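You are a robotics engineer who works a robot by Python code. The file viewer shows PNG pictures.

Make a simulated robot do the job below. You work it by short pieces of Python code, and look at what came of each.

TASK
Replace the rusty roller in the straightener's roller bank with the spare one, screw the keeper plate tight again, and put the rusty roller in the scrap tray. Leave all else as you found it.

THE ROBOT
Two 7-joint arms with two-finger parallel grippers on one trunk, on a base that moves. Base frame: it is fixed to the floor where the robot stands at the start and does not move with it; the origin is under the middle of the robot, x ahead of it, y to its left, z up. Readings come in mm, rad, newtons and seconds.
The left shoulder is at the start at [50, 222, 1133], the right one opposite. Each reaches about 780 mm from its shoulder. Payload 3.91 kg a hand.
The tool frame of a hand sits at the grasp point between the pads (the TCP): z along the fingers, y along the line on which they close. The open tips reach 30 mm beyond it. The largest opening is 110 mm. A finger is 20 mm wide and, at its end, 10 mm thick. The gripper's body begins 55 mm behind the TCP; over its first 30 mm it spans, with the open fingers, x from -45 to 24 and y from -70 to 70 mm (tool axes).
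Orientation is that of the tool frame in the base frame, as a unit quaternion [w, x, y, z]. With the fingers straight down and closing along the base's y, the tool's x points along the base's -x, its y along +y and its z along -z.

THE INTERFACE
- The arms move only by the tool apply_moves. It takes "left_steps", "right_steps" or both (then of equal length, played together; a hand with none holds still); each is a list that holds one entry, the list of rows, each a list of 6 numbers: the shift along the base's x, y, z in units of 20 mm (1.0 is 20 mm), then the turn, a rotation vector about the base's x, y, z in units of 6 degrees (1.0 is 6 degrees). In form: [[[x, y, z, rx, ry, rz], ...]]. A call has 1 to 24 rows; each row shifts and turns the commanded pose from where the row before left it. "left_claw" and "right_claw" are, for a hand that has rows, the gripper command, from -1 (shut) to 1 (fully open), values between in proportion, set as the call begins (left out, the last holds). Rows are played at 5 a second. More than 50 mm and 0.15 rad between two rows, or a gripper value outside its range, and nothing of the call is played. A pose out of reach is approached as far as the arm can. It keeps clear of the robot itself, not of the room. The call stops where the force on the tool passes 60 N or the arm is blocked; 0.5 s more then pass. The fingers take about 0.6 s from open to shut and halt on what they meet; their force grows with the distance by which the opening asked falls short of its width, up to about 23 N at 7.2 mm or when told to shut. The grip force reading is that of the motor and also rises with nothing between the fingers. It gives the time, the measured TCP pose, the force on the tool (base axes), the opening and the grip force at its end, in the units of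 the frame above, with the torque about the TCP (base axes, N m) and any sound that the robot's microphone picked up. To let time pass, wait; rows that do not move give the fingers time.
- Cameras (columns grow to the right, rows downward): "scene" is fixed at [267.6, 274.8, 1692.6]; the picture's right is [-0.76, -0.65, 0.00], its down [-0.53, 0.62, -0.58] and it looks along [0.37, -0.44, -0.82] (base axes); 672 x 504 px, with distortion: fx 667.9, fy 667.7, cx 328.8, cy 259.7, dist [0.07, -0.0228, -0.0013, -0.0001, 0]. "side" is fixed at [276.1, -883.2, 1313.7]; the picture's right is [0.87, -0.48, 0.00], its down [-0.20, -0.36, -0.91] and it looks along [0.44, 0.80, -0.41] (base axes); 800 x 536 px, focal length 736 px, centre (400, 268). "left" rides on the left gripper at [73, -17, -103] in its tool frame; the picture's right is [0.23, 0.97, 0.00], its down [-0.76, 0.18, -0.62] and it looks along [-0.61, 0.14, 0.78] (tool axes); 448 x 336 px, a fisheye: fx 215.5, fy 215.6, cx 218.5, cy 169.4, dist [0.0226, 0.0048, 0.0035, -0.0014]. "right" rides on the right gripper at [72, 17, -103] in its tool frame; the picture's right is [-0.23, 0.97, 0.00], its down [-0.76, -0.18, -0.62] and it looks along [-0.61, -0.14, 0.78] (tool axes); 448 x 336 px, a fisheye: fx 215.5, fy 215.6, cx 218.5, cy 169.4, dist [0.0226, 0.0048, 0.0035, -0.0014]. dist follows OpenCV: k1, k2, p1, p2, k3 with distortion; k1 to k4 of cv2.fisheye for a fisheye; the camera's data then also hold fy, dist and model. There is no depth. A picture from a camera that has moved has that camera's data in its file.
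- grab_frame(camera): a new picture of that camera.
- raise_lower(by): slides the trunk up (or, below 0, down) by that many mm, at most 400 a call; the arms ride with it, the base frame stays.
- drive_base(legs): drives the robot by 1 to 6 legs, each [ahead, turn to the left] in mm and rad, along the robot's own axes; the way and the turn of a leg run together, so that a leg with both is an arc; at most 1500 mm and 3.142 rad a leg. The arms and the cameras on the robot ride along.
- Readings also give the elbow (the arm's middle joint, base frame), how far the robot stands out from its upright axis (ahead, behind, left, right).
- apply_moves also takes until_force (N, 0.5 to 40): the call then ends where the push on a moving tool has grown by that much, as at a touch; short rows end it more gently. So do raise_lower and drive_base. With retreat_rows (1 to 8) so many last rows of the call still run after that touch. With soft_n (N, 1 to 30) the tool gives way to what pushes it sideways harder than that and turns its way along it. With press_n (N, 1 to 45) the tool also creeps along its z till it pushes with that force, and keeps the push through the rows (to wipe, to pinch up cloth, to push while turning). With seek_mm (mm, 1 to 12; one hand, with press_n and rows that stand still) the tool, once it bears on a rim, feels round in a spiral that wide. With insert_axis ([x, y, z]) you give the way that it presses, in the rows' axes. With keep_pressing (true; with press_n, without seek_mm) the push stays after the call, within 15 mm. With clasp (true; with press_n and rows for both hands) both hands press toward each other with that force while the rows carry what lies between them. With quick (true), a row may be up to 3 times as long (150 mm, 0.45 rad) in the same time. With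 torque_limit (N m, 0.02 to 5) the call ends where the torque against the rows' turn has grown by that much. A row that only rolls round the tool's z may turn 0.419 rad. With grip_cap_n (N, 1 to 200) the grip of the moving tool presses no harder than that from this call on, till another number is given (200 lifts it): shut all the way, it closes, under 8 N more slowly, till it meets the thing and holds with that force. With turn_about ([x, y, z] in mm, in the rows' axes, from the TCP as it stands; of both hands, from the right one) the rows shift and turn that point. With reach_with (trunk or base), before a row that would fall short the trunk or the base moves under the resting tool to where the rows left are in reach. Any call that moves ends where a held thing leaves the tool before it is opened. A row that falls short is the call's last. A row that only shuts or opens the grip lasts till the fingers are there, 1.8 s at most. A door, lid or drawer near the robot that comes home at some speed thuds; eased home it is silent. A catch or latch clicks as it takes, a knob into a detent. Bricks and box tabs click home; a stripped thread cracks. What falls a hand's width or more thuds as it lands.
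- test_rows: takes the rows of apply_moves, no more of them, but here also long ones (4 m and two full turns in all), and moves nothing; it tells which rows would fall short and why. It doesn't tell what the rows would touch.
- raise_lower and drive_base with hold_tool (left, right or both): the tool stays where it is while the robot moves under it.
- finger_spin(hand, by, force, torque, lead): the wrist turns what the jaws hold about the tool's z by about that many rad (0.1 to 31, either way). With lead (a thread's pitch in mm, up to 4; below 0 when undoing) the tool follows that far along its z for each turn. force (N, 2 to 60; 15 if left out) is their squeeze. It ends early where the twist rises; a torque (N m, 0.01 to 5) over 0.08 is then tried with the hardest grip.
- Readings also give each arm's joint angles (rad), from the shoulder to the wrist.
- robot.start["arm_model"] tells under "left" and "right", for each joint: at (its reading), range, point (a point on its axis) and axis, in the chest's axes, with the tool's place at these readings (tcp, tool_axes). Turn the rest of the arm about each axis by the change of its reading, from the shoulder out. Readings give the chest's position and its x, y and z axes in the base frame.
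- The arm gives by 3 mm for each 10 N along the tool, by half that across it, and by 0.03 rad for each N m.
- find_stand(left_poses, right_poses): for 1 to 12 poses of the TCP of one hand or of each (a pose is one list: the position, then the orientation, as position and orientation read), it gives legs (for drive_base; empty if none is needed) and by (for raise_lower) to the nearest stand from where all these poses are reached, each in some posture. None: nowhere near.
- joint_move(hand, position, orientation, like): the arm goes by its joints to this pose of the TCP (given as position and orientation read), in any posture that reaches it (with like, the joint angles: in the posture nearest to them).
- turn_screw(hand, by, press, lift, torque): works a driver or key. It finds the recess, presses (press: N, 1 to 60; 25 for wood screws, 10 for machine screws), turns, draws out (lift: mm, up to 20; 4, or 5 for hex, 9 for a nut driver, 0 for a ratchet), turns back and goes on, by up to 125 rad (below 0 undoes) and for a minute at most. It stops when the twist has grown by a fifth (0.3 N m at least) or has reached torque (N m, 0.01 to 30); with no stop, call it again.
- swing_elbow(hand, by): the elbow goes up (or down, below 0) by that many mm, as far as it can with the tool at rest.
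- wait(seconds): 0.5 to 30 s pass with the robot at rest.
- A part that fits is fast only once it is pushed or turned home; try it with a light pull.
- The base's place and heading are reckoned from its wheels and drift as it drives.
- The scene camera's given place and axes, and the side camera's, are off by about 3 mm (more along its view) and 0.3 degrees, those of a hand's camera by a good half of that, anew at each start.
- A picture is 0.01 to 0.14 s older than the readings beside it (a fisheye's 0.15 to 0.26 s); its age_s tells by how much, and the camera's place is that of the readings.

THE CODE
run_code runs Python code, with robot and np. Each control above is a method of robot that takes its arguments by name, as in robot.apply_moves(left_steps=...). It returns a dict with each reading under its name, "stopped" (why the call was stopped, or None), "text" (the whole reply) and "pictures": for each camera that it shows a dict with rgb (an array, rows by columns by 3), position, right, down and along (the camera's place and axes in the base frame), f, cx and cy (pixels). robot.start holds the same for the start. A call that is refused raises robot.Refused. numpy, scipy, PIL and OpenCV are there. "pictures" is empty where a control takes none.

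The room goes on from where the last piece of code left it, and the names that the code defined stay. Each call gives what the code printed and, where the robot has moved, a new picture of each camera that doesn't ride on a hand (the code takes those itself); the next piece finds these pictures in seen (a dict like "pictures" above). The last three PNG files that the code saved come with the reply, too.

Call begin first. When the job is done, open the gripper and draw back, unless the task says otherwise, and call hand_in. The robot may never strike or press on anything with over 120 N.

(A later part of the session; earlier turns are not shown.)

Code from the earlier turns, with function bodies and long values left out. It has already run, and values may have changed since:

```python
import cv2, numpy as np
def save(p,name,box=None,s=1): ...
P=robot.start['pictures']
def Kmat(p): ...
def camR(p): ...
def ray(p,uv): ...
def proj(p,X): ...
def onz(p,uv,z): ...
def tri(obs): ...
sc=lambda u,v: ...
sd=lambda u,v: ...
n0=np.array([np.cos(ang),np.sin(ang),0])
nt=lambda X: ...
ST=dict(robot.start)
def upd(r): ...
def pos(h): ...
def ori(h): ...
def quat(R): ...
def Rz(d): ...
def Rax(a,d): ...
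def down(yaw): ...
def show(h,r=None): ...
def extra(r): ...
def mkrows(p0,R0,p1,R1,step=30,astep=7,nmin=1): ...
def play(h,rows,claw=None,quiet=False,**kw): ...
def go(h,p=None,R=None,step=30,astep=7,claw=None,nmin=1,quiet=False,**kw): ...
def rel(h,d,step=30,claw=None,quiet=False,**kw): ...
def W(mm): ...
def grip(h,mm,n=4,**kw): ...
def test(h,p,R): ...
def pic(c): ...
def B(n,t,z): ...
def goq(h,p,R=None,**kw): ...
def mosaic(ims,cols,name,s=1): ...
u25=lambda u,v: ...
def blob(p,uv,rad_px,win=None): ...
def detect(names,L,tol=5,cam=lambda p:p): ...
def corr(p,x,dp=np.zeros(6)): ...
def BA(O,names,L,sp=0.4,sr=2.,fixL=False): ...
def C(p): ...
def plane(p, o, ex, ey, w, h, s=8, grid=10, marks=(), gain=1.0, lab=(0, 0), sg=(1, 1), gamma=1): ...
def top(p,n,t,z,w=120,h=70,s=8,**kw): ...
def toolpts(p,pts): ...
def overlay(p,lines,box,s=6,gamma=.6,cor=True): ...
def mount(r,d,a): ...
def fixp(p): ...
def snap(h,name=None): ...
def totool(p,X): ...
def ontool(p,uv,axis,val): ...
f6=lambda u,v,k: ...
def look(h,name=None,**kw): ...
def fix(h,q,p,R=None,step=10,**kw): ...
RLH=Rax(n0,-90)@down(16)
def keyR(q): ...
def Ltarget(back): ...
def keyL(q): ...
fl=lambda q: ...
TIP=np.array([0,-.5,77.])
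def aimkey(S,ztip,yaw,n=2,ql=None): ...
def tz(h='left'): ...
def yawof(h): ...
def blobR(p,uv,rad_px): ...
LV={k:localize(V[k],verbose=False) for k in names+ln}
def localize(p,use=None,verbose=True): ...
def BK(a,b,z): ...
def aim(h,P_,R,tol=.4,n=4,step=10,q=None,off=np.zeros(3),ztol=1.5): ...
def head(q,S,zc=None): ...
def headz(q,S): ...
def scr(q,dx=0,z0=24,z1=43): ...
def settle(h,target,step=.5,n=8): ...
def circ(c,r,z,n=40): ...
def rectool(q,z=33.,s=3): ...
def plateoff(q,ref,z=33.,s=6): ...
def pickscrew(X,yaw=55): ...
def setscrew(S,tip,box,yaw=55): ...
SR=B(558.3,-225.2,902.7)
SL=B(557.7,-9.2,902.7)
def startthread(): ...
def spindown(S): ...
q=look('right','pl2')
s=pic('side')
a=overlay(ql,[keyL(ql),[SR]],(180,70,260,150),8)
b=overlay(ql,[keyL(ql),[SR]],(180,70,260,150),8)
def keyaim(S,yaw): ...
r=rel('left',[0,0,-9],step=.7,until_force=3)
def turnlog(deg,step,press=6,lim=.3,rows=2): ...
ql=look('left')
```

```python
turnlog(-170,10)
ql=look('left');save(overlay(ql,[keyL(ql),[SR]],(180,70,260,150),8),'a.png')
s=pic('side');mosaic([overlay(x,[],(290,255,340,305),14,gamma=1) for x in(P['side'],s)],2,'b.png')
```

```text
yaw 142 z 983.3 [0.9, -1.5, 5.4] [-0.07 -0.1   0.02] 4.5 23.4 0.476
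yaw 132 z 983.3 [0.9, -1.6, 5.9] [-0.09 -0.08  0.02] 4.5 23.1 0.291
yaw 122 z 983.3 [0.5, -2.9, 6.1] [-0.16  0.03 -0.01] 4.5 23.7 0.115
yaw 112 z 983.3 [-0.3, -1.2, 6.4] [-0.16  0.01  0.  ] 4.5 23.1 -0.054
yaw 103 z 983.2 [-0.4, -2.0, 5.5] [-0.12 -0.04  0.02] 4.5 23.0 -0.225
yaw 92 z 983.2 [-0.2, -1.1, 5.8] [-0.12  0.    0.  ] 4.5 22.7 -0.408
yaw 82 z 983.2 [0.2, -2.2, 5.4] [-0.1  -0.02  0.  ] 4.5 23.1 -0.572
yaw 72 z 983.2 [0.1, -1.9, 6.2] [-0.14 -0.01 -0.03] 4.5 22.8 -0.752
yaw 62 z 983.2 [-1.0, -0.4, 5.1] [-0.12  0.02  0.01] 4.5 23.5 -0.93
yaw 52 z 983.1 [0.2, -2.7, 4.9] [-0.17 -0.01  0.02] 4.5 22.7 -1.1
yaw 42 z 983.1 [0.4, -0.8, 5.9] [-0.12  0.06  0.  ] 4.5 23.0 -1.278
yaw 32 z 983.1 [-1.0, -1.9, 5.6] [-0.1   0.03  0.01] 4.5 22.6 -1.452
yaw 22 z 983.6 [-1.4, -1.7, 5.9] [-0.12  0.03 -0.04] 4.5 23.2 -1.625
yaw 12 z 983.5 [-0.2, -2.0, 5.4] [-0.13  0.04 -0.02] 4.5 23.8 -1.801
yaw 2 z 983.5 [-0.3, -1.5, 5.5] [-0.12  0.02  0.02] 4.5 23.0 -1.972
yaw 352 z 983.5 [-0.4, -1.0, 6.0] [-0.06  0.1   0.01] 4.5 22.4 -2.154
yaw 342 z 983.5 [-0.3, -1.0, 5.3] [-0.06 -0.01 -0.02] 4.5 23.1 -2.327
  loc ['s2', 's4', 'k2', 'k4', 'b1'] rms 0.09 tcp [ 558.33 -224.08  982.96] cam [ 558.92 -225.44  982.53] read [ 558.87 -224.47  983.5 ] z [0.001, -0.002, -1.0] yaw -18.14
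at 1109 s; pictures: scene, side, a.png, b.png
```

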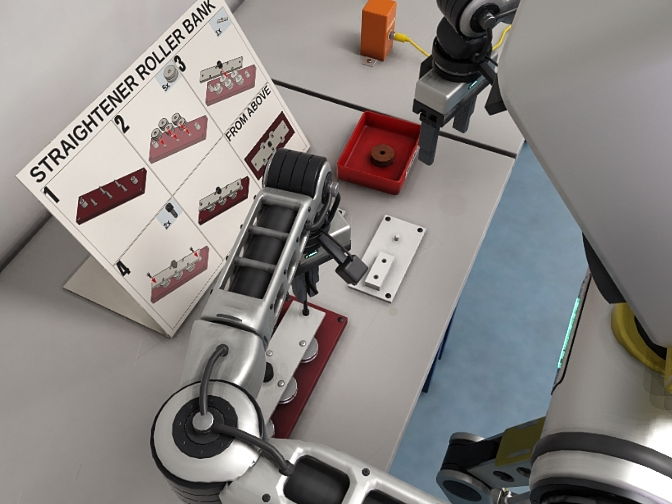

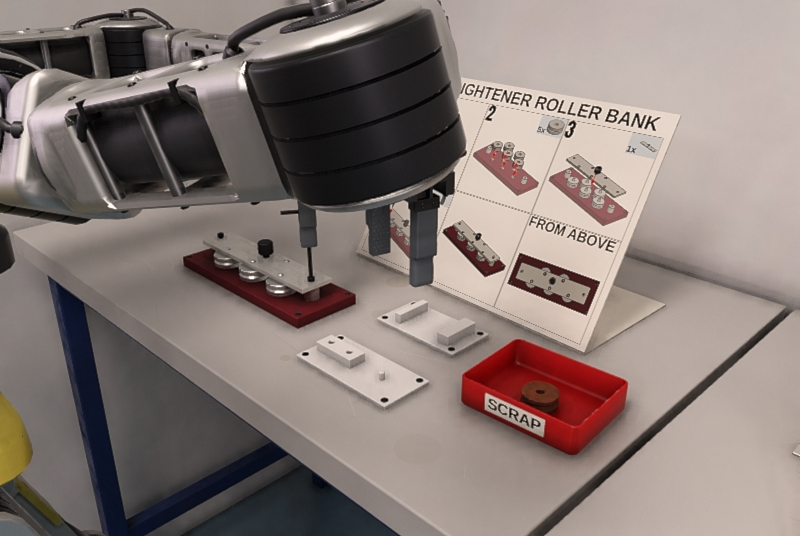

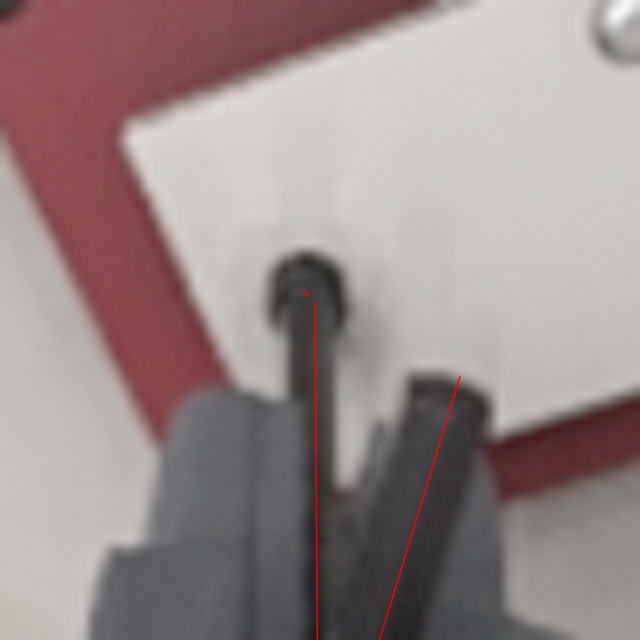

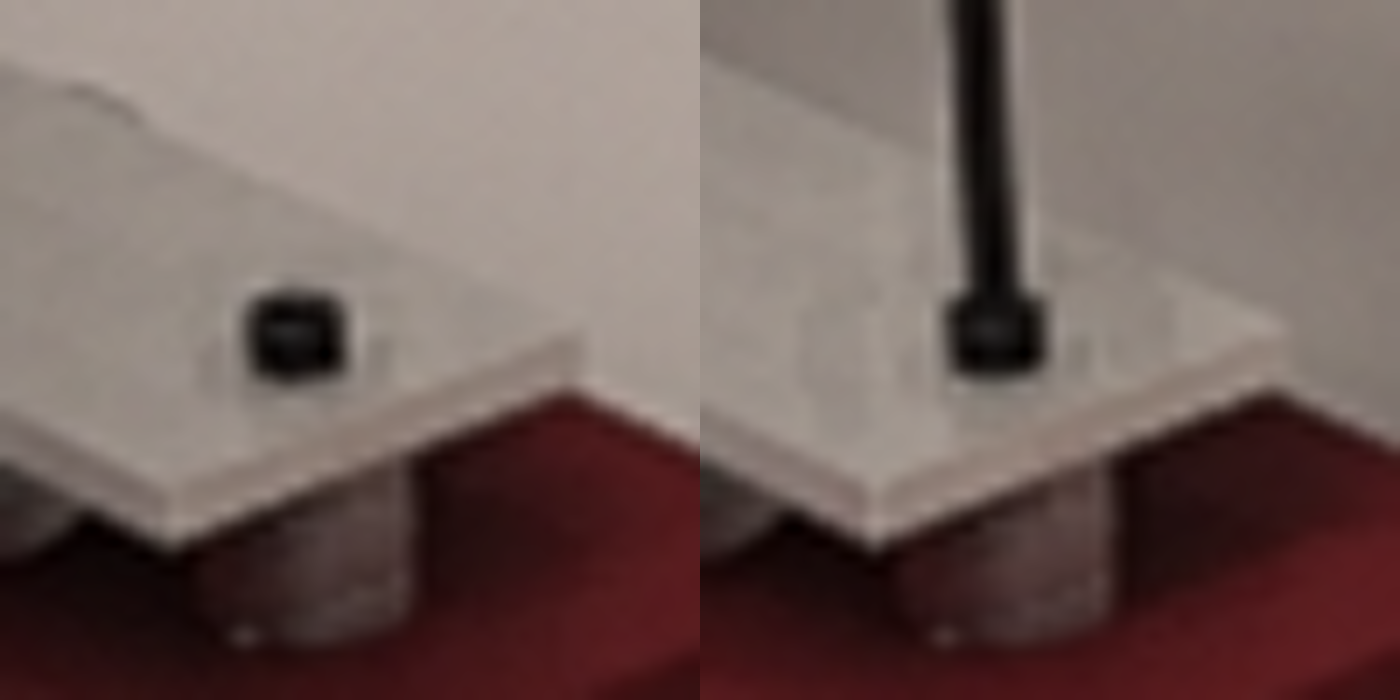

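```python
def windback(S,yaw=272,up=9):
    rel('left',[0,0,up],step=2,quiet=True)
    d=(yaw-(yawof('left')+40)%360+40);n=int(np.ceil(abs(d)/7.5))
    play('left',[[0,0,0,0,0,d/n/6]]*n,quiet=True)
def keydown(S,yaw=272):
    ql=aim('left',np.r_[S[:2],910],down(yaw),off=TIP,tol=.5,n=7,step=4)
    r=rel('left',[0,0,-9],step=.7,until_force=3,quiet=True);ql=look('left');print('tip',nt(toolpts(ql,[TIP])[0]))
    play('left',[[0.]*6]*3,press_n=6,quiet=True)
windback(SR);keydown(SR)
turnlog(-200,10,lim=.2)
ql=look('left');save(overlay(ql,[keyL(ql),[SR]],(180,70,260,150),8),'a.png')
```

```text
aim err [-0.29 -0.09  1.09] [0.54 0.01 0.23]
   aim err [ 0.54  0.04 -0.35] [-0.3   0.22 -0.28]
   aim err [-0.03 -0.44 -0.44] [-0.08 -0.24  0.21]
left: p=[599.  -63.  983.8] z=[0.006, 0.0, -1.0] yaw=-87.73 F=[0.0, -0.3, 0.8] T=[-0.06, 0.02, 0.0] w=4.5 g=22.8 q=[1.593, 0.054, -1.597, 1.482, -1.548, 1.546, 2.745] STOPPED: stopped in row 8 (left hand): the force on the tool changed by as much as was asked; the commanded pose now lies on the row's line, as far along as the tool got
  loc ['s2', 'k4', 'b1', 'b2'] rms 0.06 tcp [ 558.45 -225.58  984.03] cam [ 559.49 -225.17  983.11] read [ 558.52 -225.72  983.8 ] z [0.003, -0.001, -1.0] yaw -87.74
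tip [ 558.23 -225.51  907.03]
yaw 262 z 983.7 [-0.4, 0.6, 6.9] [0.06 0.06 0.02] 4.5 22.7 2.569
yaw 252 z 982.6 [0.4, 0.7, 4.4] [ 0.07 -0.04 -0.01] 4.5 23.2 2.393
yaw 242 z 982.5 [0.2, 1.0, 6.7] [ 0.07 -0.05  0.02] 4.5 22.6 2.217
yaw 232 z 982.5 [0.6, -0.3, 6.6] [ 0.09 -0.01  0.04] 4.5 22.4 2.035
yaw 222 z 982.5 [0.3, 1.8, 5.7] [ 0.05 -0.03 -0.02] 4.5 22.8 1.864
yaw 212 z 982.5 [1.1, 1.5, 6.5] [ 0.11 -0.09  0.02] 4.5 22.8 1.691
yaw 202 z 982.4 [1.4, 0.2, 6.5] [ 0.02 -0.05 -0.02] 4.5 22.8 1.515
yaw 192 z 982.4 [0.7, 0.1, 5.9] [ 0.   -0.03  0.  ] 4.5 22.6 1.335
yaw 182 z 982.4 [1.8, 0.3, 6.3] [-0.04 -0.12 -0.01] 4.5 23.0 1.169
yaw 172 z 982.3 [0.5, 0.3, 5.1] [-0.04 -0.09  0.01] 4.5 23.6 0.998
yaw 162 z 982.3 [-0.5, 0.7, 6.1] [ 0.02 -0.04  0.03] 4.5 23.2 0.813
yaw 152 z 982.3 [1.0, -0.8, 5.2] [-0.05 -0.05 -0.03] 4.5 22.8 0.648
yaw 142 z 982.1 [0.4, -2.3, 5.3] [-0.03 -0.04 -0.01] 4.5 22.6 0.473
yaw 132 z 980.0 [1.5, -2.2, 4.5] [-0.13 -0.08  0.04] 4.5 22.8 0.302
yaw 122 z 979.9 [1.1, -1.0, 6.1] [-0.07 -0.05  0.02] 4.5 22.6 0.127
yaw 112 z 979.2 [1.1, -0.9, 7.2] [-0.03 -0.03  0.02] 4.5 22.7 -0.054
yaw 102 z 979.2 [0.8, -1.2, 4.7] [-0.09 -0.07  0.  ] 4.5 23.0 -0.225
yaw 92 z 979.2 [-0.2, -0.1, 7.2] [-0.05 -0.01  0.03] 4.5 23.0 -0.401
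yaw 82 z 979.2 [0.3, -1.0, 3.9] [-0.13 -0.04 -0.01] 4.5 23.1 -0.571
yaw 72 z 979.2 [-0.5, -1.1, 7.2] [-0.06  0.01  0.06] 4.5 22.6 -0.747
  loc ['k2', 'k4', 'b1', 'b2'] rms 0.06 tcp [ 557.53 -225.33  979.77] cam [ 559.46 -226.51  979.65] read [ 559.37 -224.93  979.2 ] z [0.001, -0.001, -1.0] yaw 72.26
at 1147 s; pictures: scene, side, a.png
```

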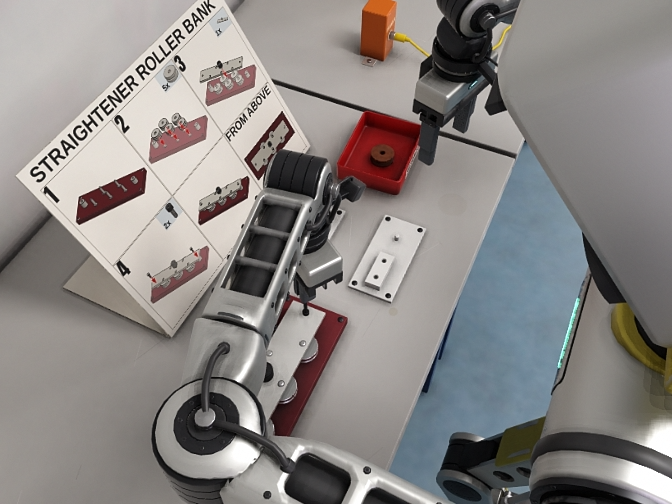

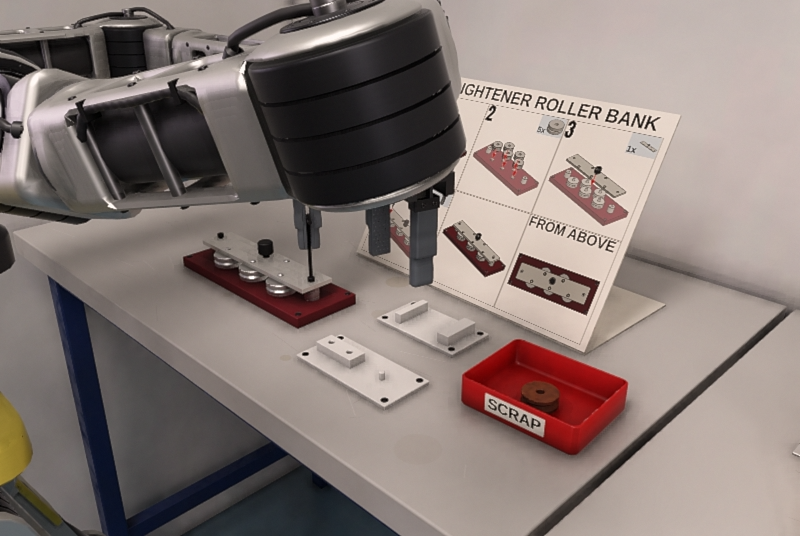

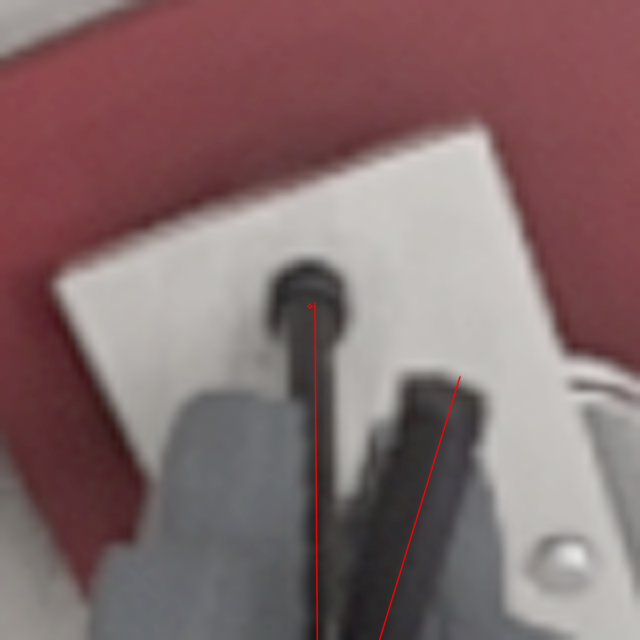

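```python
def tighten(lim,step=7.5,maxn=30,press=7):
    for i in range(maxn):
        if ST['left_joint angles'][6]<-2.8: print('wrist at end');break
        r=play('left',[[0,0,0,0,0,-step/2/6]]*2+[[0.]*6]*2,quiet=True,press_n=press)
        Ts=[ST['left_ft_torque'][2]]
        for k in range(2): rr=upd(robot.wait(seconds=0.5));Ts.append(ST['left_ft_torque'][2])
        print('yaw %.0f'%(yawof('left')%360),'z',pos('left')[2],ST['left_ft_force'],Ts,'mean %.3f'%np.mean(Ts),ST['left_width'],ST['left_grasp_force'])
        if any(k in r['text'] for k in('sound','crack','click')): extra(r);break
        if np.mean(Ts)>lim or ST['left_width']>6.2 or r.get('stopped'): break
tighten(.29)
ql=look('left');save(overlay(ql,[keyL(ql),[SR]],(180,70,260,150),8),'a.png')
```

```text
yaw 65 z 979.1 [-0.7, -1.4, 6.0] [0.1, 0.06, 0.06] mean 0.073 4.5 22.7
yaw 57 z 979.1 [-1.0, -0.6, 6.9] [0.09, 0.04, -0.01] mean 0.040 4.5 23.5
yaw 50 z 979.1 [-0.3, 0.4, 6.7] [0.03, 0.05, 0.01] mean 0.030 4.5 23.4
yaw 42 z 979.1 [0.0, -0.3, 6.9] [0.12, 0.12, 0.09] mean 0.110 4.5 23.1
yaw 35 z 979.1 [-0.1, 0.8, 6.9] [0.12, 0.11, 0.12] mean 0.117 4.5 22.4
yaw 28 z 980.3 [-0.1, -0.3, 7.3] [0.14, 0.17, 0.05] mean 0.120 4.4 23.1
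yaw 20 z 980.3 [0.8, -0.3, 7.3] [0.17, 0.17, 0.16] mean 0.167 4.4 23.3
yaw 12 z 980.3 [0.6, 0.0, 6.4] [0.16, 0.18, 0.16] mean 0.167 4.5 23.2
yaw 5 z 980.3 [-0.1, 0.3, 6.6] [0.16, 0.2, 0.17] mean 0.177 5.0 23.3
yaw 357 z 980.2 [0.5, -0.4, 6.6] [0.21, 0.17, 0.16] mean 0.180 5.0 23.2
yaw 350 z 980.2 [2.0, 0.8, 7.1] [0.24, 0.23, 0.2] mean 0.223 6.1 23.0
yaw 343 z 980.1 [2.0, 0.9, 6.7] [0.23, 0.2, 0.2] mean 0.210 6.8 23.3
  loc ['s2', 's4', 'k2', 'k4', 'b1'] rms 0.10 tcp [ 558.65 -223.81  979.8 ] cam [ 559.89 -224.46  979.37] read [ 559.68 -224.18  980.1 ] z [0.006, 0.008, -1.0] yaw -17.33
at 1172 s; pictures: scene, side, a.png
```

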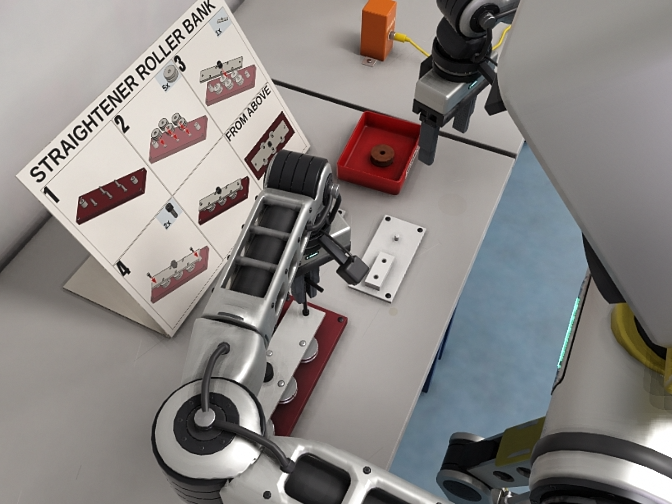

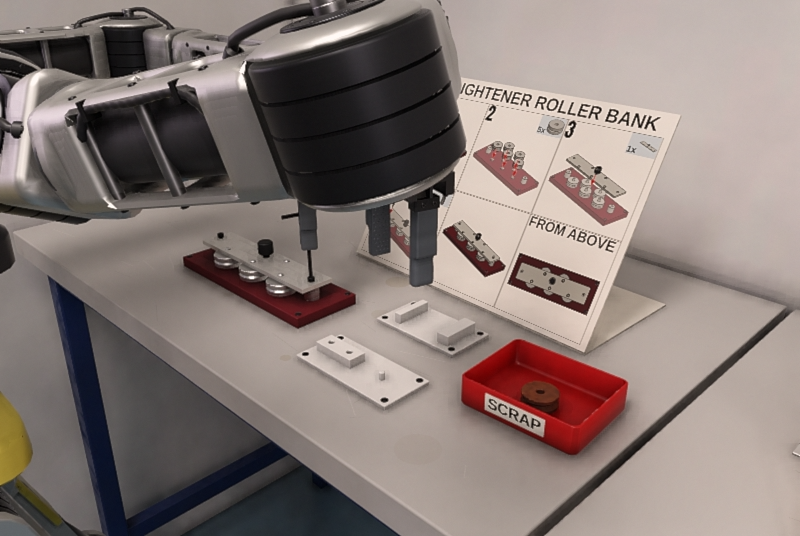

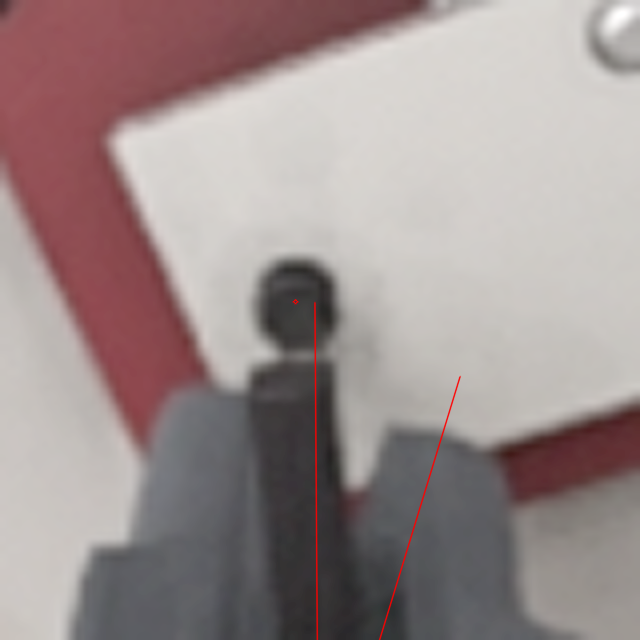

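```python
def easeoff(maxn=8):
    for i in range(maxn):
        play('left',[[0,0,0,0,0,4/6]]+[[0.]*6]*3,quiet=True);t1=ST['left_ft_torque'][2];upd(robot.wait(seconds=.5));t=(t1+ST['left_ft_torque'][2])/2
        print('ease yaw %.0f'%(yawof('left')%360),t,ST['left_width'])
        if t<.035: break
easeoff()
rel('left',[0,0,10],step=1.5,quiet=True);show('left')
rel('left',[0,0,38],step=10,quiet=True);ql=look('left');a=overlay(ql,[keyL(ql)],(180,70,260,170),8)
windback(SL,up=1);goq('left',np.r_[SL[:2],1028],down(272));goq('left',np.r_[SL[:2],1000],down(272));ql=look('left')
mosaic([a,overlay(ql,[keyL(ql),[SL]],(180,70,260,170),8)],2,'a.png');show('left')
```

```text
ease yaw 346 0.21 6.1
ease yaw 350 0.17 5.2
ease yaw 354 0.105 4.7
ease yaw 358 0.07 4.8
ease yaw 2 0.0 4.8
left: p=[600.2 -62.5 987.5] z=[0.002, 0.002, -1.0] yaw=2.06 F=[0.4, 0.3, -0.4] T=[0.02, -0.03, 0.0] w=4.8 g=23.5 q=[1.588, 0.052, -1.58, 1.477, -1.555, 1.567, -1.972]
  loc ['s2', 's4', 'k2', 'k4', 'b1', 'b2'] rms 0.10 tcp [ 558.41 -224.57 1024.73] cam [ 559.93 -225.74 1023.67] read [ 559.48 -226.   1024.8 ] z [0.001, 0.005, -1.0] yaw 2.19
  loc ['b3', 'b4'] rms 0.04 tcp [ 556.66   -8.52 1002.  ] cam [ 557.37   -8.55 1002.07] read [ 556.56   -8.36 1002.  ] z [0.009, -0.002, -1.0] yaw -87.99
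left: p=[ 537.3  145.4 1002. ] z=[0.007, -0.001, -1.0] yaw=-88.05 F=[0.2, 0.1, -0.6] T=[-0.01, 0.01, 0.01] w=4.8 g=23.4 q=[1.773, 0.744, -1.756, 1.93, -1.454, 1.47, 2.482]
at 1193 s; pictures: scene, side, a.png
```

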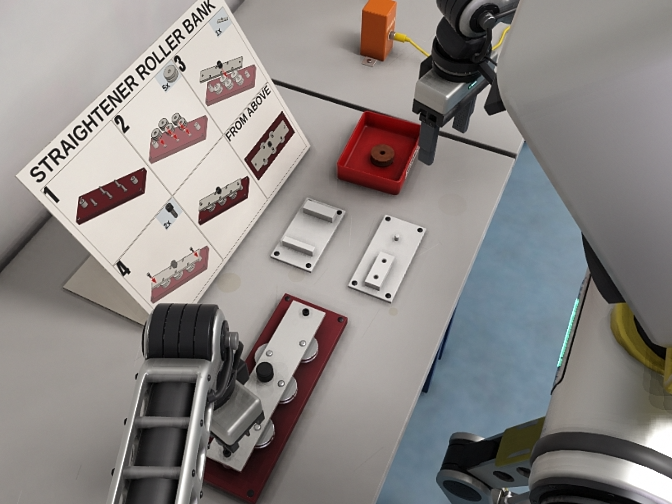

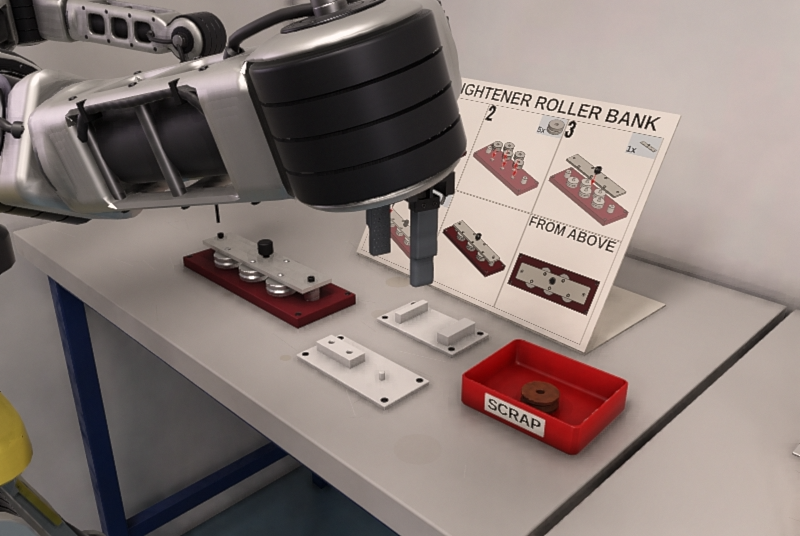

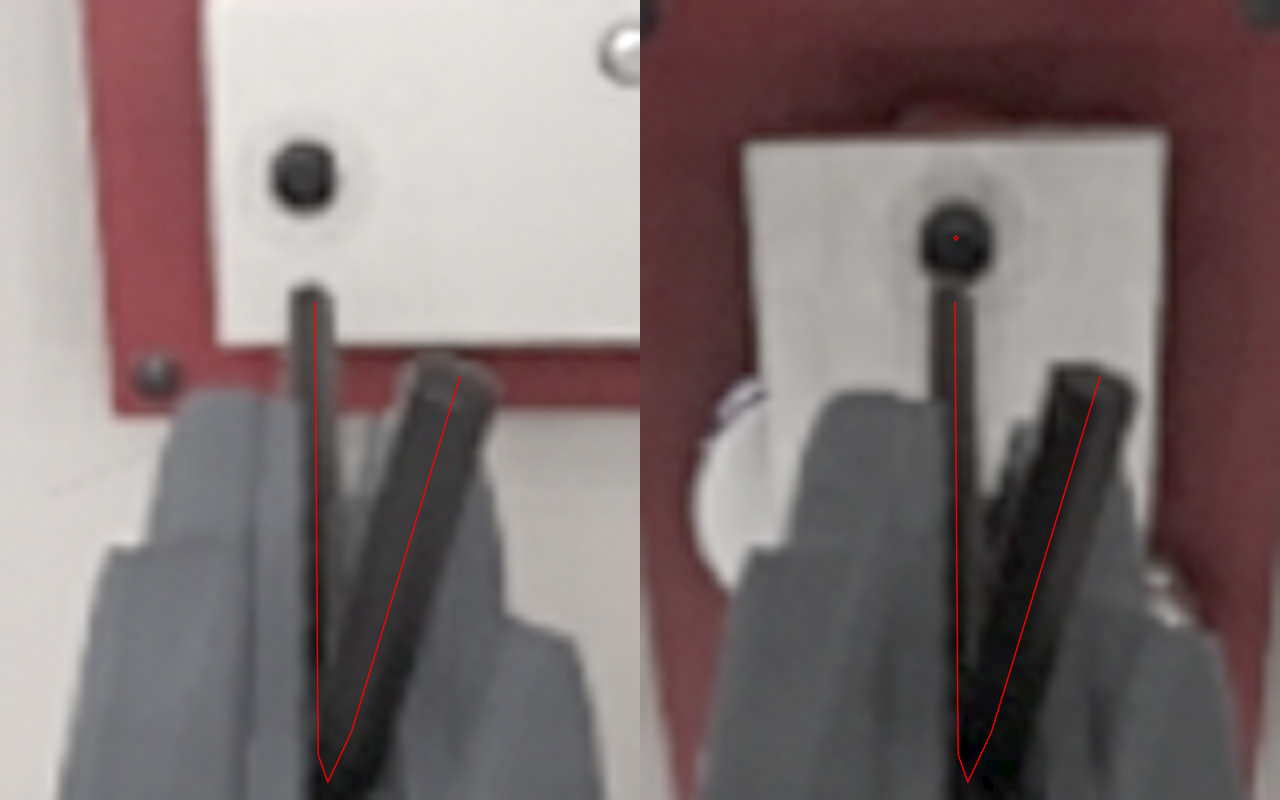

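```python
TIP=np.array([.5,-.5,77.])
def stroke(lim=.09,step=15,press=6):
    hits=0
    while ST['left_joint angles'][6]>-2.6:
        r=play('left',[[0,0,0,0,0,-step/2/6]]*2+[[0.]*6]*3,quiet=True,press_n=press)
        T=ST['left_ft_torque'];print('yaw %.0f'%(yawof('left')%360),'z',pos('left')[2],ST['left_ft_force'],T,ST['left_width'])
        if T[2]>lim or r.get('stopped'): return True
    return False
ql=aim('left',np.r_[SL[:2],914],down(280),off=TIP,tol=.5,n=7,step=4)
r=rel('left',[0,0,-10],step=.7,until_force=3,quiet=True);ql=look('left');print('tip',nt(toolpts(ql,[TIP])[0]))
play('left',[[0.]*6]*3,press_n=6,quiet=True)
done=stroke()
ql=look('left');save(overlay(ql,[keyL(ql),[SL]],(180,70,260,150),8),'a.png')
```

```text
aim err [ 1.66 -1.49 -1.6 ] [0.08 0.24 0.02]
   aim err [0.79 0.72 1.8 ] [0.09 0.22 0.01]
   aim err [-0.36 -0.64 -1.5 ] [-0.16 -0.44  0.02]
   aim err [-0.45 -0.3  -0.92] [0.13 0.22 0.03]
   aim err [0.42 0.4  1.03] [0.07 0.24 0.03]
   aim err [-0.48  0.71  0.61] [-0.12 -0.43  0.13]
   aim err [-0.1  -0.96  0.14] [0.05 0.22 0.11]
left: p=[539.8 144.7 985.3] z=[-0.006, -0.0, -1.0] yaw=-80.18 F=[-0.2, -0.1, 0.1] T=[0.01, -0.01, 0.02] w=4.8 g=22.6 q=[1.763, 0.724, -1.798, 1.913, -1.464, 1.433, 2.62] STOPPED: stopped in row 12 (left hand): the force on the tool changed by as much as was asked; the commanded pose now lies on the row's line, as far along as the tool got
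  loc ['b3', 'b4'] rms 0.07 tcp [558.39 -10.71 984.31] cam [558.99 -11.74 984.33] read [558.77  -9.72 985.3 ] z [-0.004, 0.001, -1.0] yaw -79.90
tip [557.65 -10.08 907.31]
yaw 265 z 985.2 [-1.2, 0.5, 6.3] [0.07, 0.08, -0.01] 4.8
yaw 250 z 985.1 [-2.7, -1.6, 6.5] [-0.05, 0.17, 0.02] 4.8
yaw 235 z 983.0 [-2.3, 2.2, 5.1] [0.12, 0.12, -0.02] 4.8
yaw 220 z 982.9 [-0.8, 1.5, 7.9] [0.17, 0.11, -0.02] 4.8
yaw 205 z 982.9 [-2.1, 1.9, 6.8] [0.1, 0.17, 0.01] 4.8
yaw 190 z 982.8 [-1.2, 1.2, 7.5] [0.16, 0.11, 0.02] 4.8
yaw 175 z 983.3 [-1.6, 2.2, 5.1] [0.14, 0.13, -0.03] 4.8
yaw 160 z 983.2 [-1.1, 2.0, 6.8] [0.13, 0.12, 0.01] 4.8
yaw 145 z 983.1 [-0.3, 1.2, 4.1] [0.08, 0.05, 0.0] 4.8
yaw 130 z 983.0 [-1.3, 0.7, 4.2] [0.05, 0.04, 0.04] 4.8
yaw 115 z 983.0 [-1.6, 1.0, 5.0] [0.05, 0.05, -0.03] 4.8
yaw 100 z 983.9 [-0.3, 0.8, 6.9] [0.04, 0.08, 0.01] 4.8
yaw 85 z 980.5 [-1.9, -1.2, 3.2] [-0.02, 0.14, -0.01] 4.8
yaw 70 z 980.4 [-2.6, 0.7, 5.4] [-0.01, 0.2, -0.02] 4.8
yaw 55 z 980.3 [-3.4, 0.9, 5.1] [0.04, 0.27, 0.01] 4.8
yaw 40 z 980.0 [-3.7, 0.4, 7.1] [0.02, 0.3, 0.0] 4.8
yaw 25 z 979.9 [-4.3, 0.1, 7.4] [0.08, 0.26, -0.02] 4.8
yaw 10 z 979.5 [-1.5, 1.6, 4.7] [0.12, 0.12, -0.01] 4.8
yaw 355 z 979.4 [-2.0, 1.7, 7.4] [0.14, 0.16, -0.01] 4.8
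yaw 340 z 979.4 [-1.6, 2.2, 6.6] [0.16, 0.16, 0.0] 4.8
  loc ['b3', 'b4'] rms 0.15 tcp [558.6   -9.44 978.96] cam [559.57 -10.16 978.32] read [559.65 -10.29 979.4 ] z [-0.006, 0.005, -1.0] yaw -20.19
at 1231 s; pictures: scene, side, a.png
```

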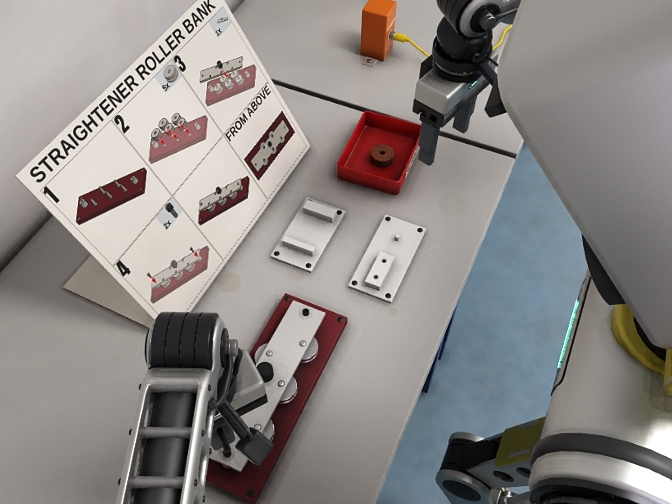

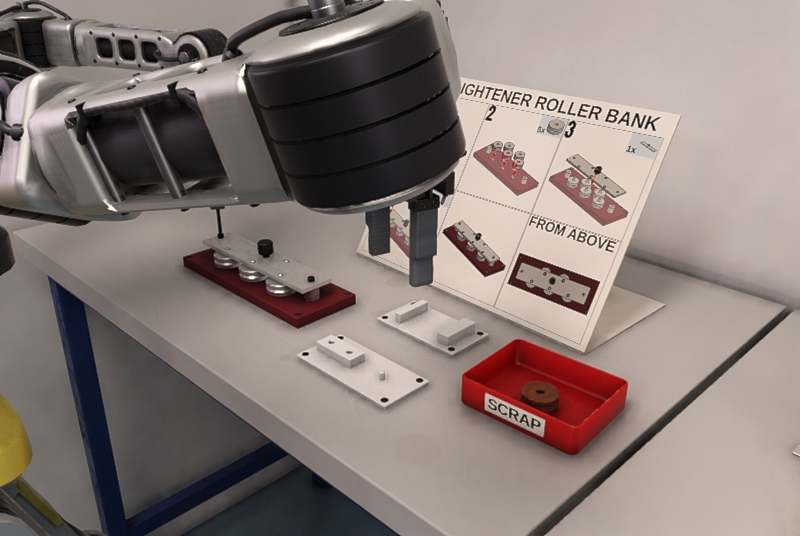

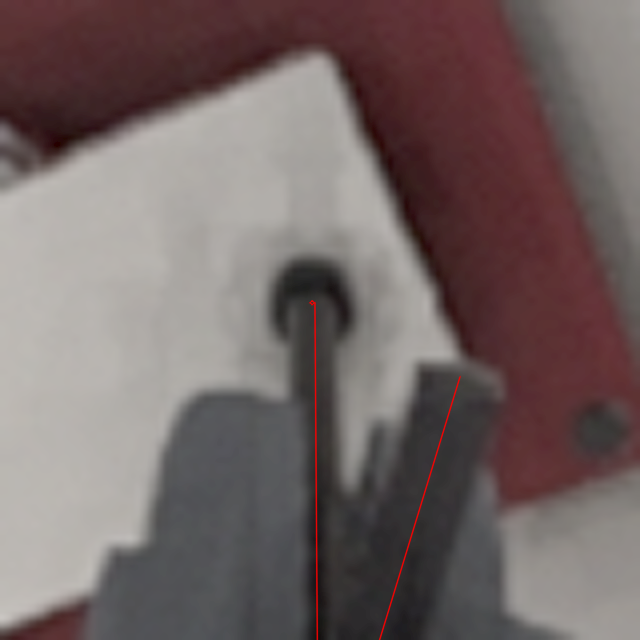

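```python
windback(SL,yaw=285)
ql=aim('left',np.r_[SL[:2],910],down(285),off=TIP,tol=.55,n=6,step=4)
r=rel('left',[0,0,-11],step=.7,until_force=3,quiet=True);ql=look('left');print('tip',nt(toolpts(ql,[TIP])[0]))
play('left',[[0.]*6]*3,press_n=6,quiet=True)
done=stroke(step=12);print(done)
if done: tighten(.15,maxn=6)
ql=look('left');save(overlay(ql,[keyL(ql),[SL]],(180,70,260,150),8),'a.png')
```

```text
aim err [0.68 0.93 0.7 ] [-0.24 -0.42  0.04]
   aim err [-0.7  -0.24  1.12] [0.04 0.24 0.07]
   aim err [ 0.9   0.49 -0.16] [ 0.19  0.02 -0.29]
   aim err [-0.66  0.09 -0.96] [ 0.17  0.06 -0.34]
   aim err [-0.51 -0.19  1.47] [-0.27 -0.24  0.25]
left: p=[538.5 145.6 982.5] z=[0.005, -0.004, -1.0] yaw=-74.72 F=[0.5, 0.2, 0.5] T=[0.01, -0.02, 0.0] w=4.8 g=23.2 q=[1.543, 0.75, -1.56, 1.922, -1.593, 1.562, 2.716] STOPPED: stopped in row 11 (left hand): the force on the tool changed by as much as was asked; the commanded pose now lies on the row's line, as far along as the tool got
  loc ['b3', 'b4'] rms 0.06 tcp [557.85  -8.86 982.6 ] cam [557.85 -10.56 982.86] read [557.69  -8.79 982.7 ] z [0.005, -0.003, -1.0] yaw -74.73
tip [557.7   -8.63 905.59]
yaw 273 z 980.6 [-0.4, 1.3, 6.1] [0.1, 0.06, -0.02] 4.8
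yaw 261 z 980.6 [0.2, 1.5, 7.7] [0.14, 0.05, 0.01] 4.8
yaw 249 z 980.5 [-1.5, 2.2, 6.7] [0.07, 0.01, 0.02] 4.8
yaw 237 z 980.5 [-0.4, 1.5, 6.6] [0.13, 0.01, 0.03] 4.8
yaw 225 z 980.4 [-0.5, 1.3, 7.6] [0.11, 0.05, 0.0] 4.8
yaw 213 z 980.4 [-0.3, 1.9, 6.2] [0.14, 0.05, 0.0] 4.8
yaw 201 z 980.4 [0.0, 3.2, 5.5] [0.15, 0.02, 0.04] 4.8
yaw 189 z 980.4 [-1.5, 2.7, 7.0] [0.19, 0.09, -0.04] 4.8
yaw 177 z 980.3 [-0.3, 1.6, 7.1] [0.11, 0.07, 0.0] 4.8
yaw 166 z 980.3 [-1.4, 2.3, 6.8] [0.12, 0.09, 0.01] 4.8
yaw 154 z 980.3 [-0.5, 1.6, 6.4] [0.15, 0.08, 0.02] 4.8
yaw 141 z 980.3 [-0.3, 1.9, 6.8] [0.18, 0.05, -0.02] 4.8
yaw 129 z 980.2 [-0.2, 1.9, 6.7] [0.12, 0.04, 0.01] 4.8
yaw 117 z 979.4 [0.4, 1.2, 6.5] [0.07, 0.07, 0.03] 4.8
yaw 105 z 979.3 [0.4, 2.3, 6.0] [0.1, 0.03, 0.01] 4.8
yaw 93 z 979.3 [0.8, 1.1, 3.2] [0.08, 0.0, 0.01] 4.8
yaw 81 z 979.3 [-0.8, 1.2, 3.8] [0.1, 0.01, 0.0] 4.8
yaw 69 z 979.2 [-0.7, 0.5, 6.5] [0.1, 0.01, 0.0] 4.8
yaw 58 z 979.2 [0.4, 0.8, 6.4] [0.1, 0.06, 0.01] 4.8
yaw 45 z 979.2 [-0.6, 1.8, 5.2] [0.1, 0.1, -0.02] 4.8
yaw 33 z 979.1 [-0.6, 1.6, 4.3] [0.1, 0.03, 0.04] 4.8
yaw 21 z 979.1 [-2.0, 1.8, 4.7] [0.2, 0.07, -0.02] 4.8
yaw 9 z 979.1 [-0.2, 1.7, 4.1] [0.12, 0.02, -0.02] 4.8
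yaw 357 z 979.0 [-0.1, 1.5, 4.5] [0.11, 0.01, 0.04] 4.8
yaw 346 z 979.0 [-1.3, 1.9, 4.6] [0.12, 0.09, 0.04] 4.8
yaw 334 z 978.3 [-0.7, 2.0, 4.9] [0.14, 0.08, -0.01] 4.8
False
  loc ['b3', 'b4'] rms 0.06 tcp [557.11  -8.66 979.26] cam [558.55  -9.4  979.2 ] read [557.41  -9.75 978.3 ] z [0.008, 0.001, -1.0] yaw -26.45
at 1283 s; pictures: scene, side, a.png
```

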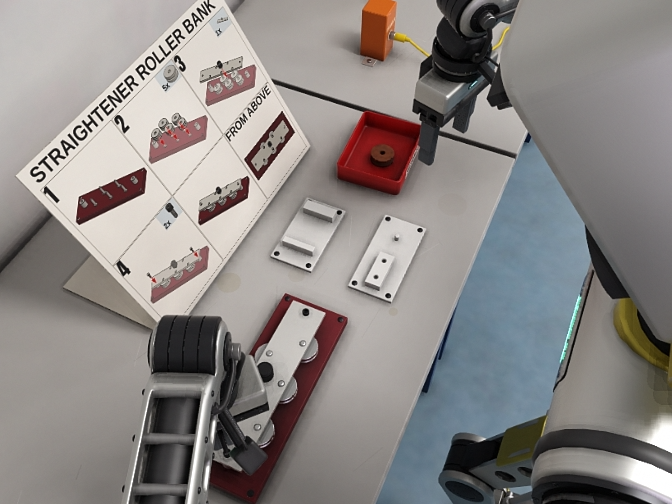

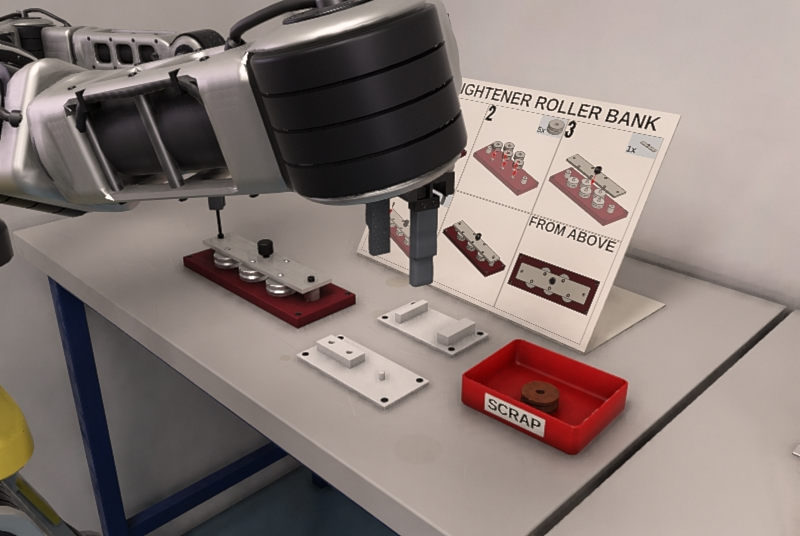

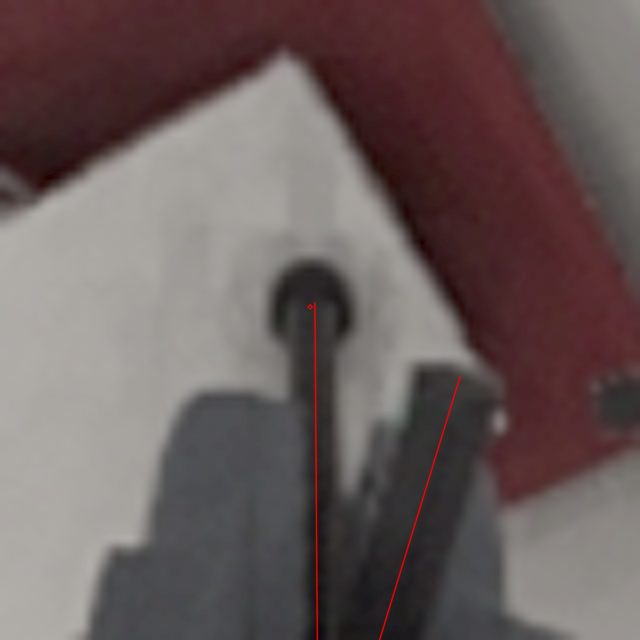

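```python
windback(SL,yaw=277)
ql=aim('left',np.r_[SL[:2],909.5],down(277),off=TIP,tol=.55,n=6,step=4)
r=rel('left',[0,0,-11],step=.7,until_force=3,quiet=True);ql=look('left');print('tip',nt(toolpts(ql,[TIP])[0]))
play('left',[[0.]*6]*3,press_n=6,quiet=True)
done=stroke(step=12);print(done)
if done: tighten(.15,maxn=6)
ql=look('left');save(overlay(ql,[keyL(ql),[SL]],(180,70,260,150),8),'a.png')
```

```text
aim err [-0.71 -0.48  0.12] [ 0.19  0.08 -0.12]
   aim err [ 0.19 -0.29 -1.73] [ 0.11  0.01 -0.09]
   aim err [-0.28  0.82  1.84] [ 0.09  0.03 -0.17]
   aim err [ 0.11 -0.36  0.13] [ 0.18  0.07 -0.12]
left: p=[539.1 144.8 980.6] z=[0.002, -0.001, -1.0] yaw=-82.62 F=[-0.9, 0.8, -0.5] T=[0.03, 0.02, -0.01] w=4.8 g=23.2 q=[1.461, 0.747, -1.456, 1.922, -1.632, 1.632, 2.576] STOPPED: stopped in row 12 (left hand): the force on the tool changed by as much as was asked; the commanded pose now lies on the row's line, as far along as the tool got
  loc ['b3', 'b4'] rms 0.07 tcp [558.28  -8.73 981.3 ] cam [559.3   -7.98 981.03] read [558.1   -9.53 981.  ] z [0.002, -0.004, -1.0] yaw -82.63
tip [558.04  -8.49 904.3 ]
yaw 265 z 979.5 [-0.3, 1.3, 3.2] [0.12, 0.06, -0.01] 4.8
yaw 253 z 979.1 [-1.3, 2.4, 4.4] [0.1, 0.08, 0.0] 4.8
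yaw 241 z 979.1 [-0.5, -0.1, 6.4] [0.07, 0.05, 0.04] 4.8
yaw 229 z 979.1 [-0.1, 1.9, 6.4] [0.13, -0.04, 0.06] 4.8
yaw 217 z 979.1 [-1.8, 0.1, 6.8] [0.09, 0.0, 0.1] 4.8
True
yaw 210 z 979.5 [-0.9, 1.1, 6.4] [0.14, 0.1, 0.09] mean 0.110 4.6 23.8
yaw 202 z 979.5 [-1.3, 0.7, 8.8] [0.16, 0.12, 0.04] mean 0.107 4.7 23.0
yaw 195 z 979.4 [-1.8, 0.3, 6.6] [0.17, 0.1, 0.12] mean 0.130 4.9 23.1
yaw 188 z 979.4 [-1.4, 0.0, 6.5] [0.23, 0.17, 0.18] mean 0.193 5.0 22.5
  loc ['b3', 'b4'] rms 0.06 tcp [557.69 -10.61 978.51] cam [558.15 -10.16 978.51] read [559.1  -10.03 979.4 ] z [0.003, 0.0, -1.0] yaw -172.63
at 1317 s; pictures: scene, side, a.png
```

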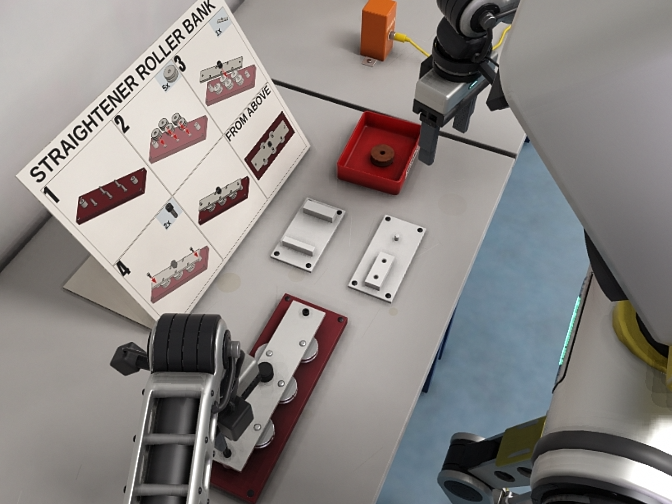

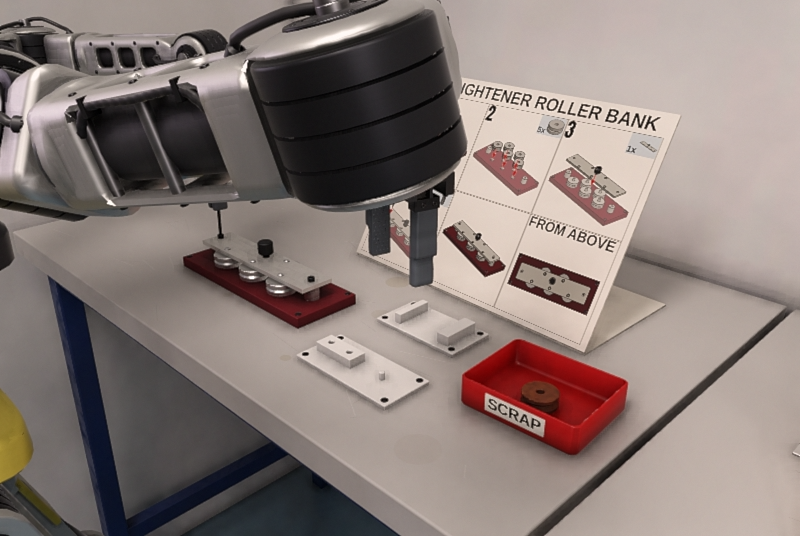

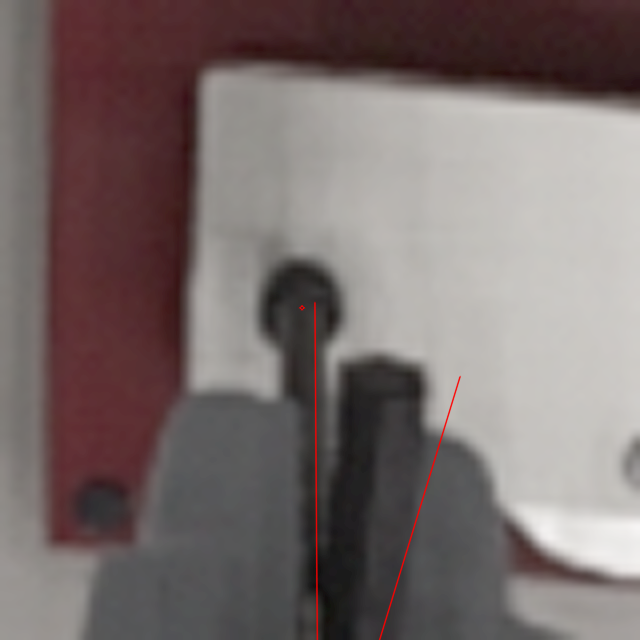

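```python
easeoff();YL_HEX=yawof('left')%360
rel('left',[0,0,10],step=1.5,quiet=True);rel('left',[0,0,55],step=10,quiet=True)
goq('left',B(540,-40,1050),down(100),astep=8);goq('left',B(530,-80,1050),down(16),astep=8)
goq('left',B(518,-150,1030),RLH);show('left')
r=upd(robot.swing_elbow(hand='right',by=-50))
goq('right',B(510,-400,1090),down(-74),astep=8,claw=W(40));goq('right',B(515,-360,1090),down(-164),astep=8);goq('right',B(518,-300,1090),down(-254),astep=8);show('right')
ql=aim('left',B(518,-234,1029),RLH,tol=1.2,n=3,step=12)
pr2=look('right');ql=look('left')
save(plane(pr2,toolpts(ql,[[0,0,45]])[0],ql['R'][:,2],ql['R'][:,0],100,50,12,grid=5,lab=(45,0)),'c.png')
save(overlay(ql,[keyL(ql)],(140,60,300,200),6),'b.png')
```

```text
ease yaw 191 0.11 4.6
ease yaw 196 0.005 4.5
left: p=[ 539.6   -1.3 1032.3] z=[0.276, -0.961, 0.002] yaw=-93.31 F=[-0.2, 0.0, -0.3] T=[-0.04, -0.02, -0.01] w=4.5 g=22.7 q=[0.532, 0.737, -0.805, 1.977, -0.894, 0.726, -2.854]
right: p=[ 580.2 -145.1 1093.1] z=[0.004, -0.005, -1.0] yaw=105.94 F=[0.5, -0.6, 0.1] T=[0.0, 0.01, -0.01] w=40.3 g=0.0 q=[2.175, 0.698, -1.901, 2.016, -1.131, 1.459, 2.8]
   aim err [-1.31 -0.33  0.4 ] [-0.04  0.17  0.29]
   aim err [ 0.64  0.66 -0.24] [-0.08  0.23 -0.22]
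  loc [] rms 0.00 tcp [ 518.18 -298.72 1093.71] cam [ 518.18 -298.72 1093.71] read [ 517.47 -299.57 1093.1 ] z [0.001, -0.006, -1.0] yaw 106.14
  loc ['s2', 's4', 'k2', 'b1'] rms 0.08 tcp [ 518.64 -233.4  1028.69] cam [ 519.89 -233.75 1029.36] read [ 518.81 -233.58 1030.  ] z [-0.004, -1.0, 0.001] yaw 123.81
at 1346 s; pictures: scene, side, c.png, b.png
```

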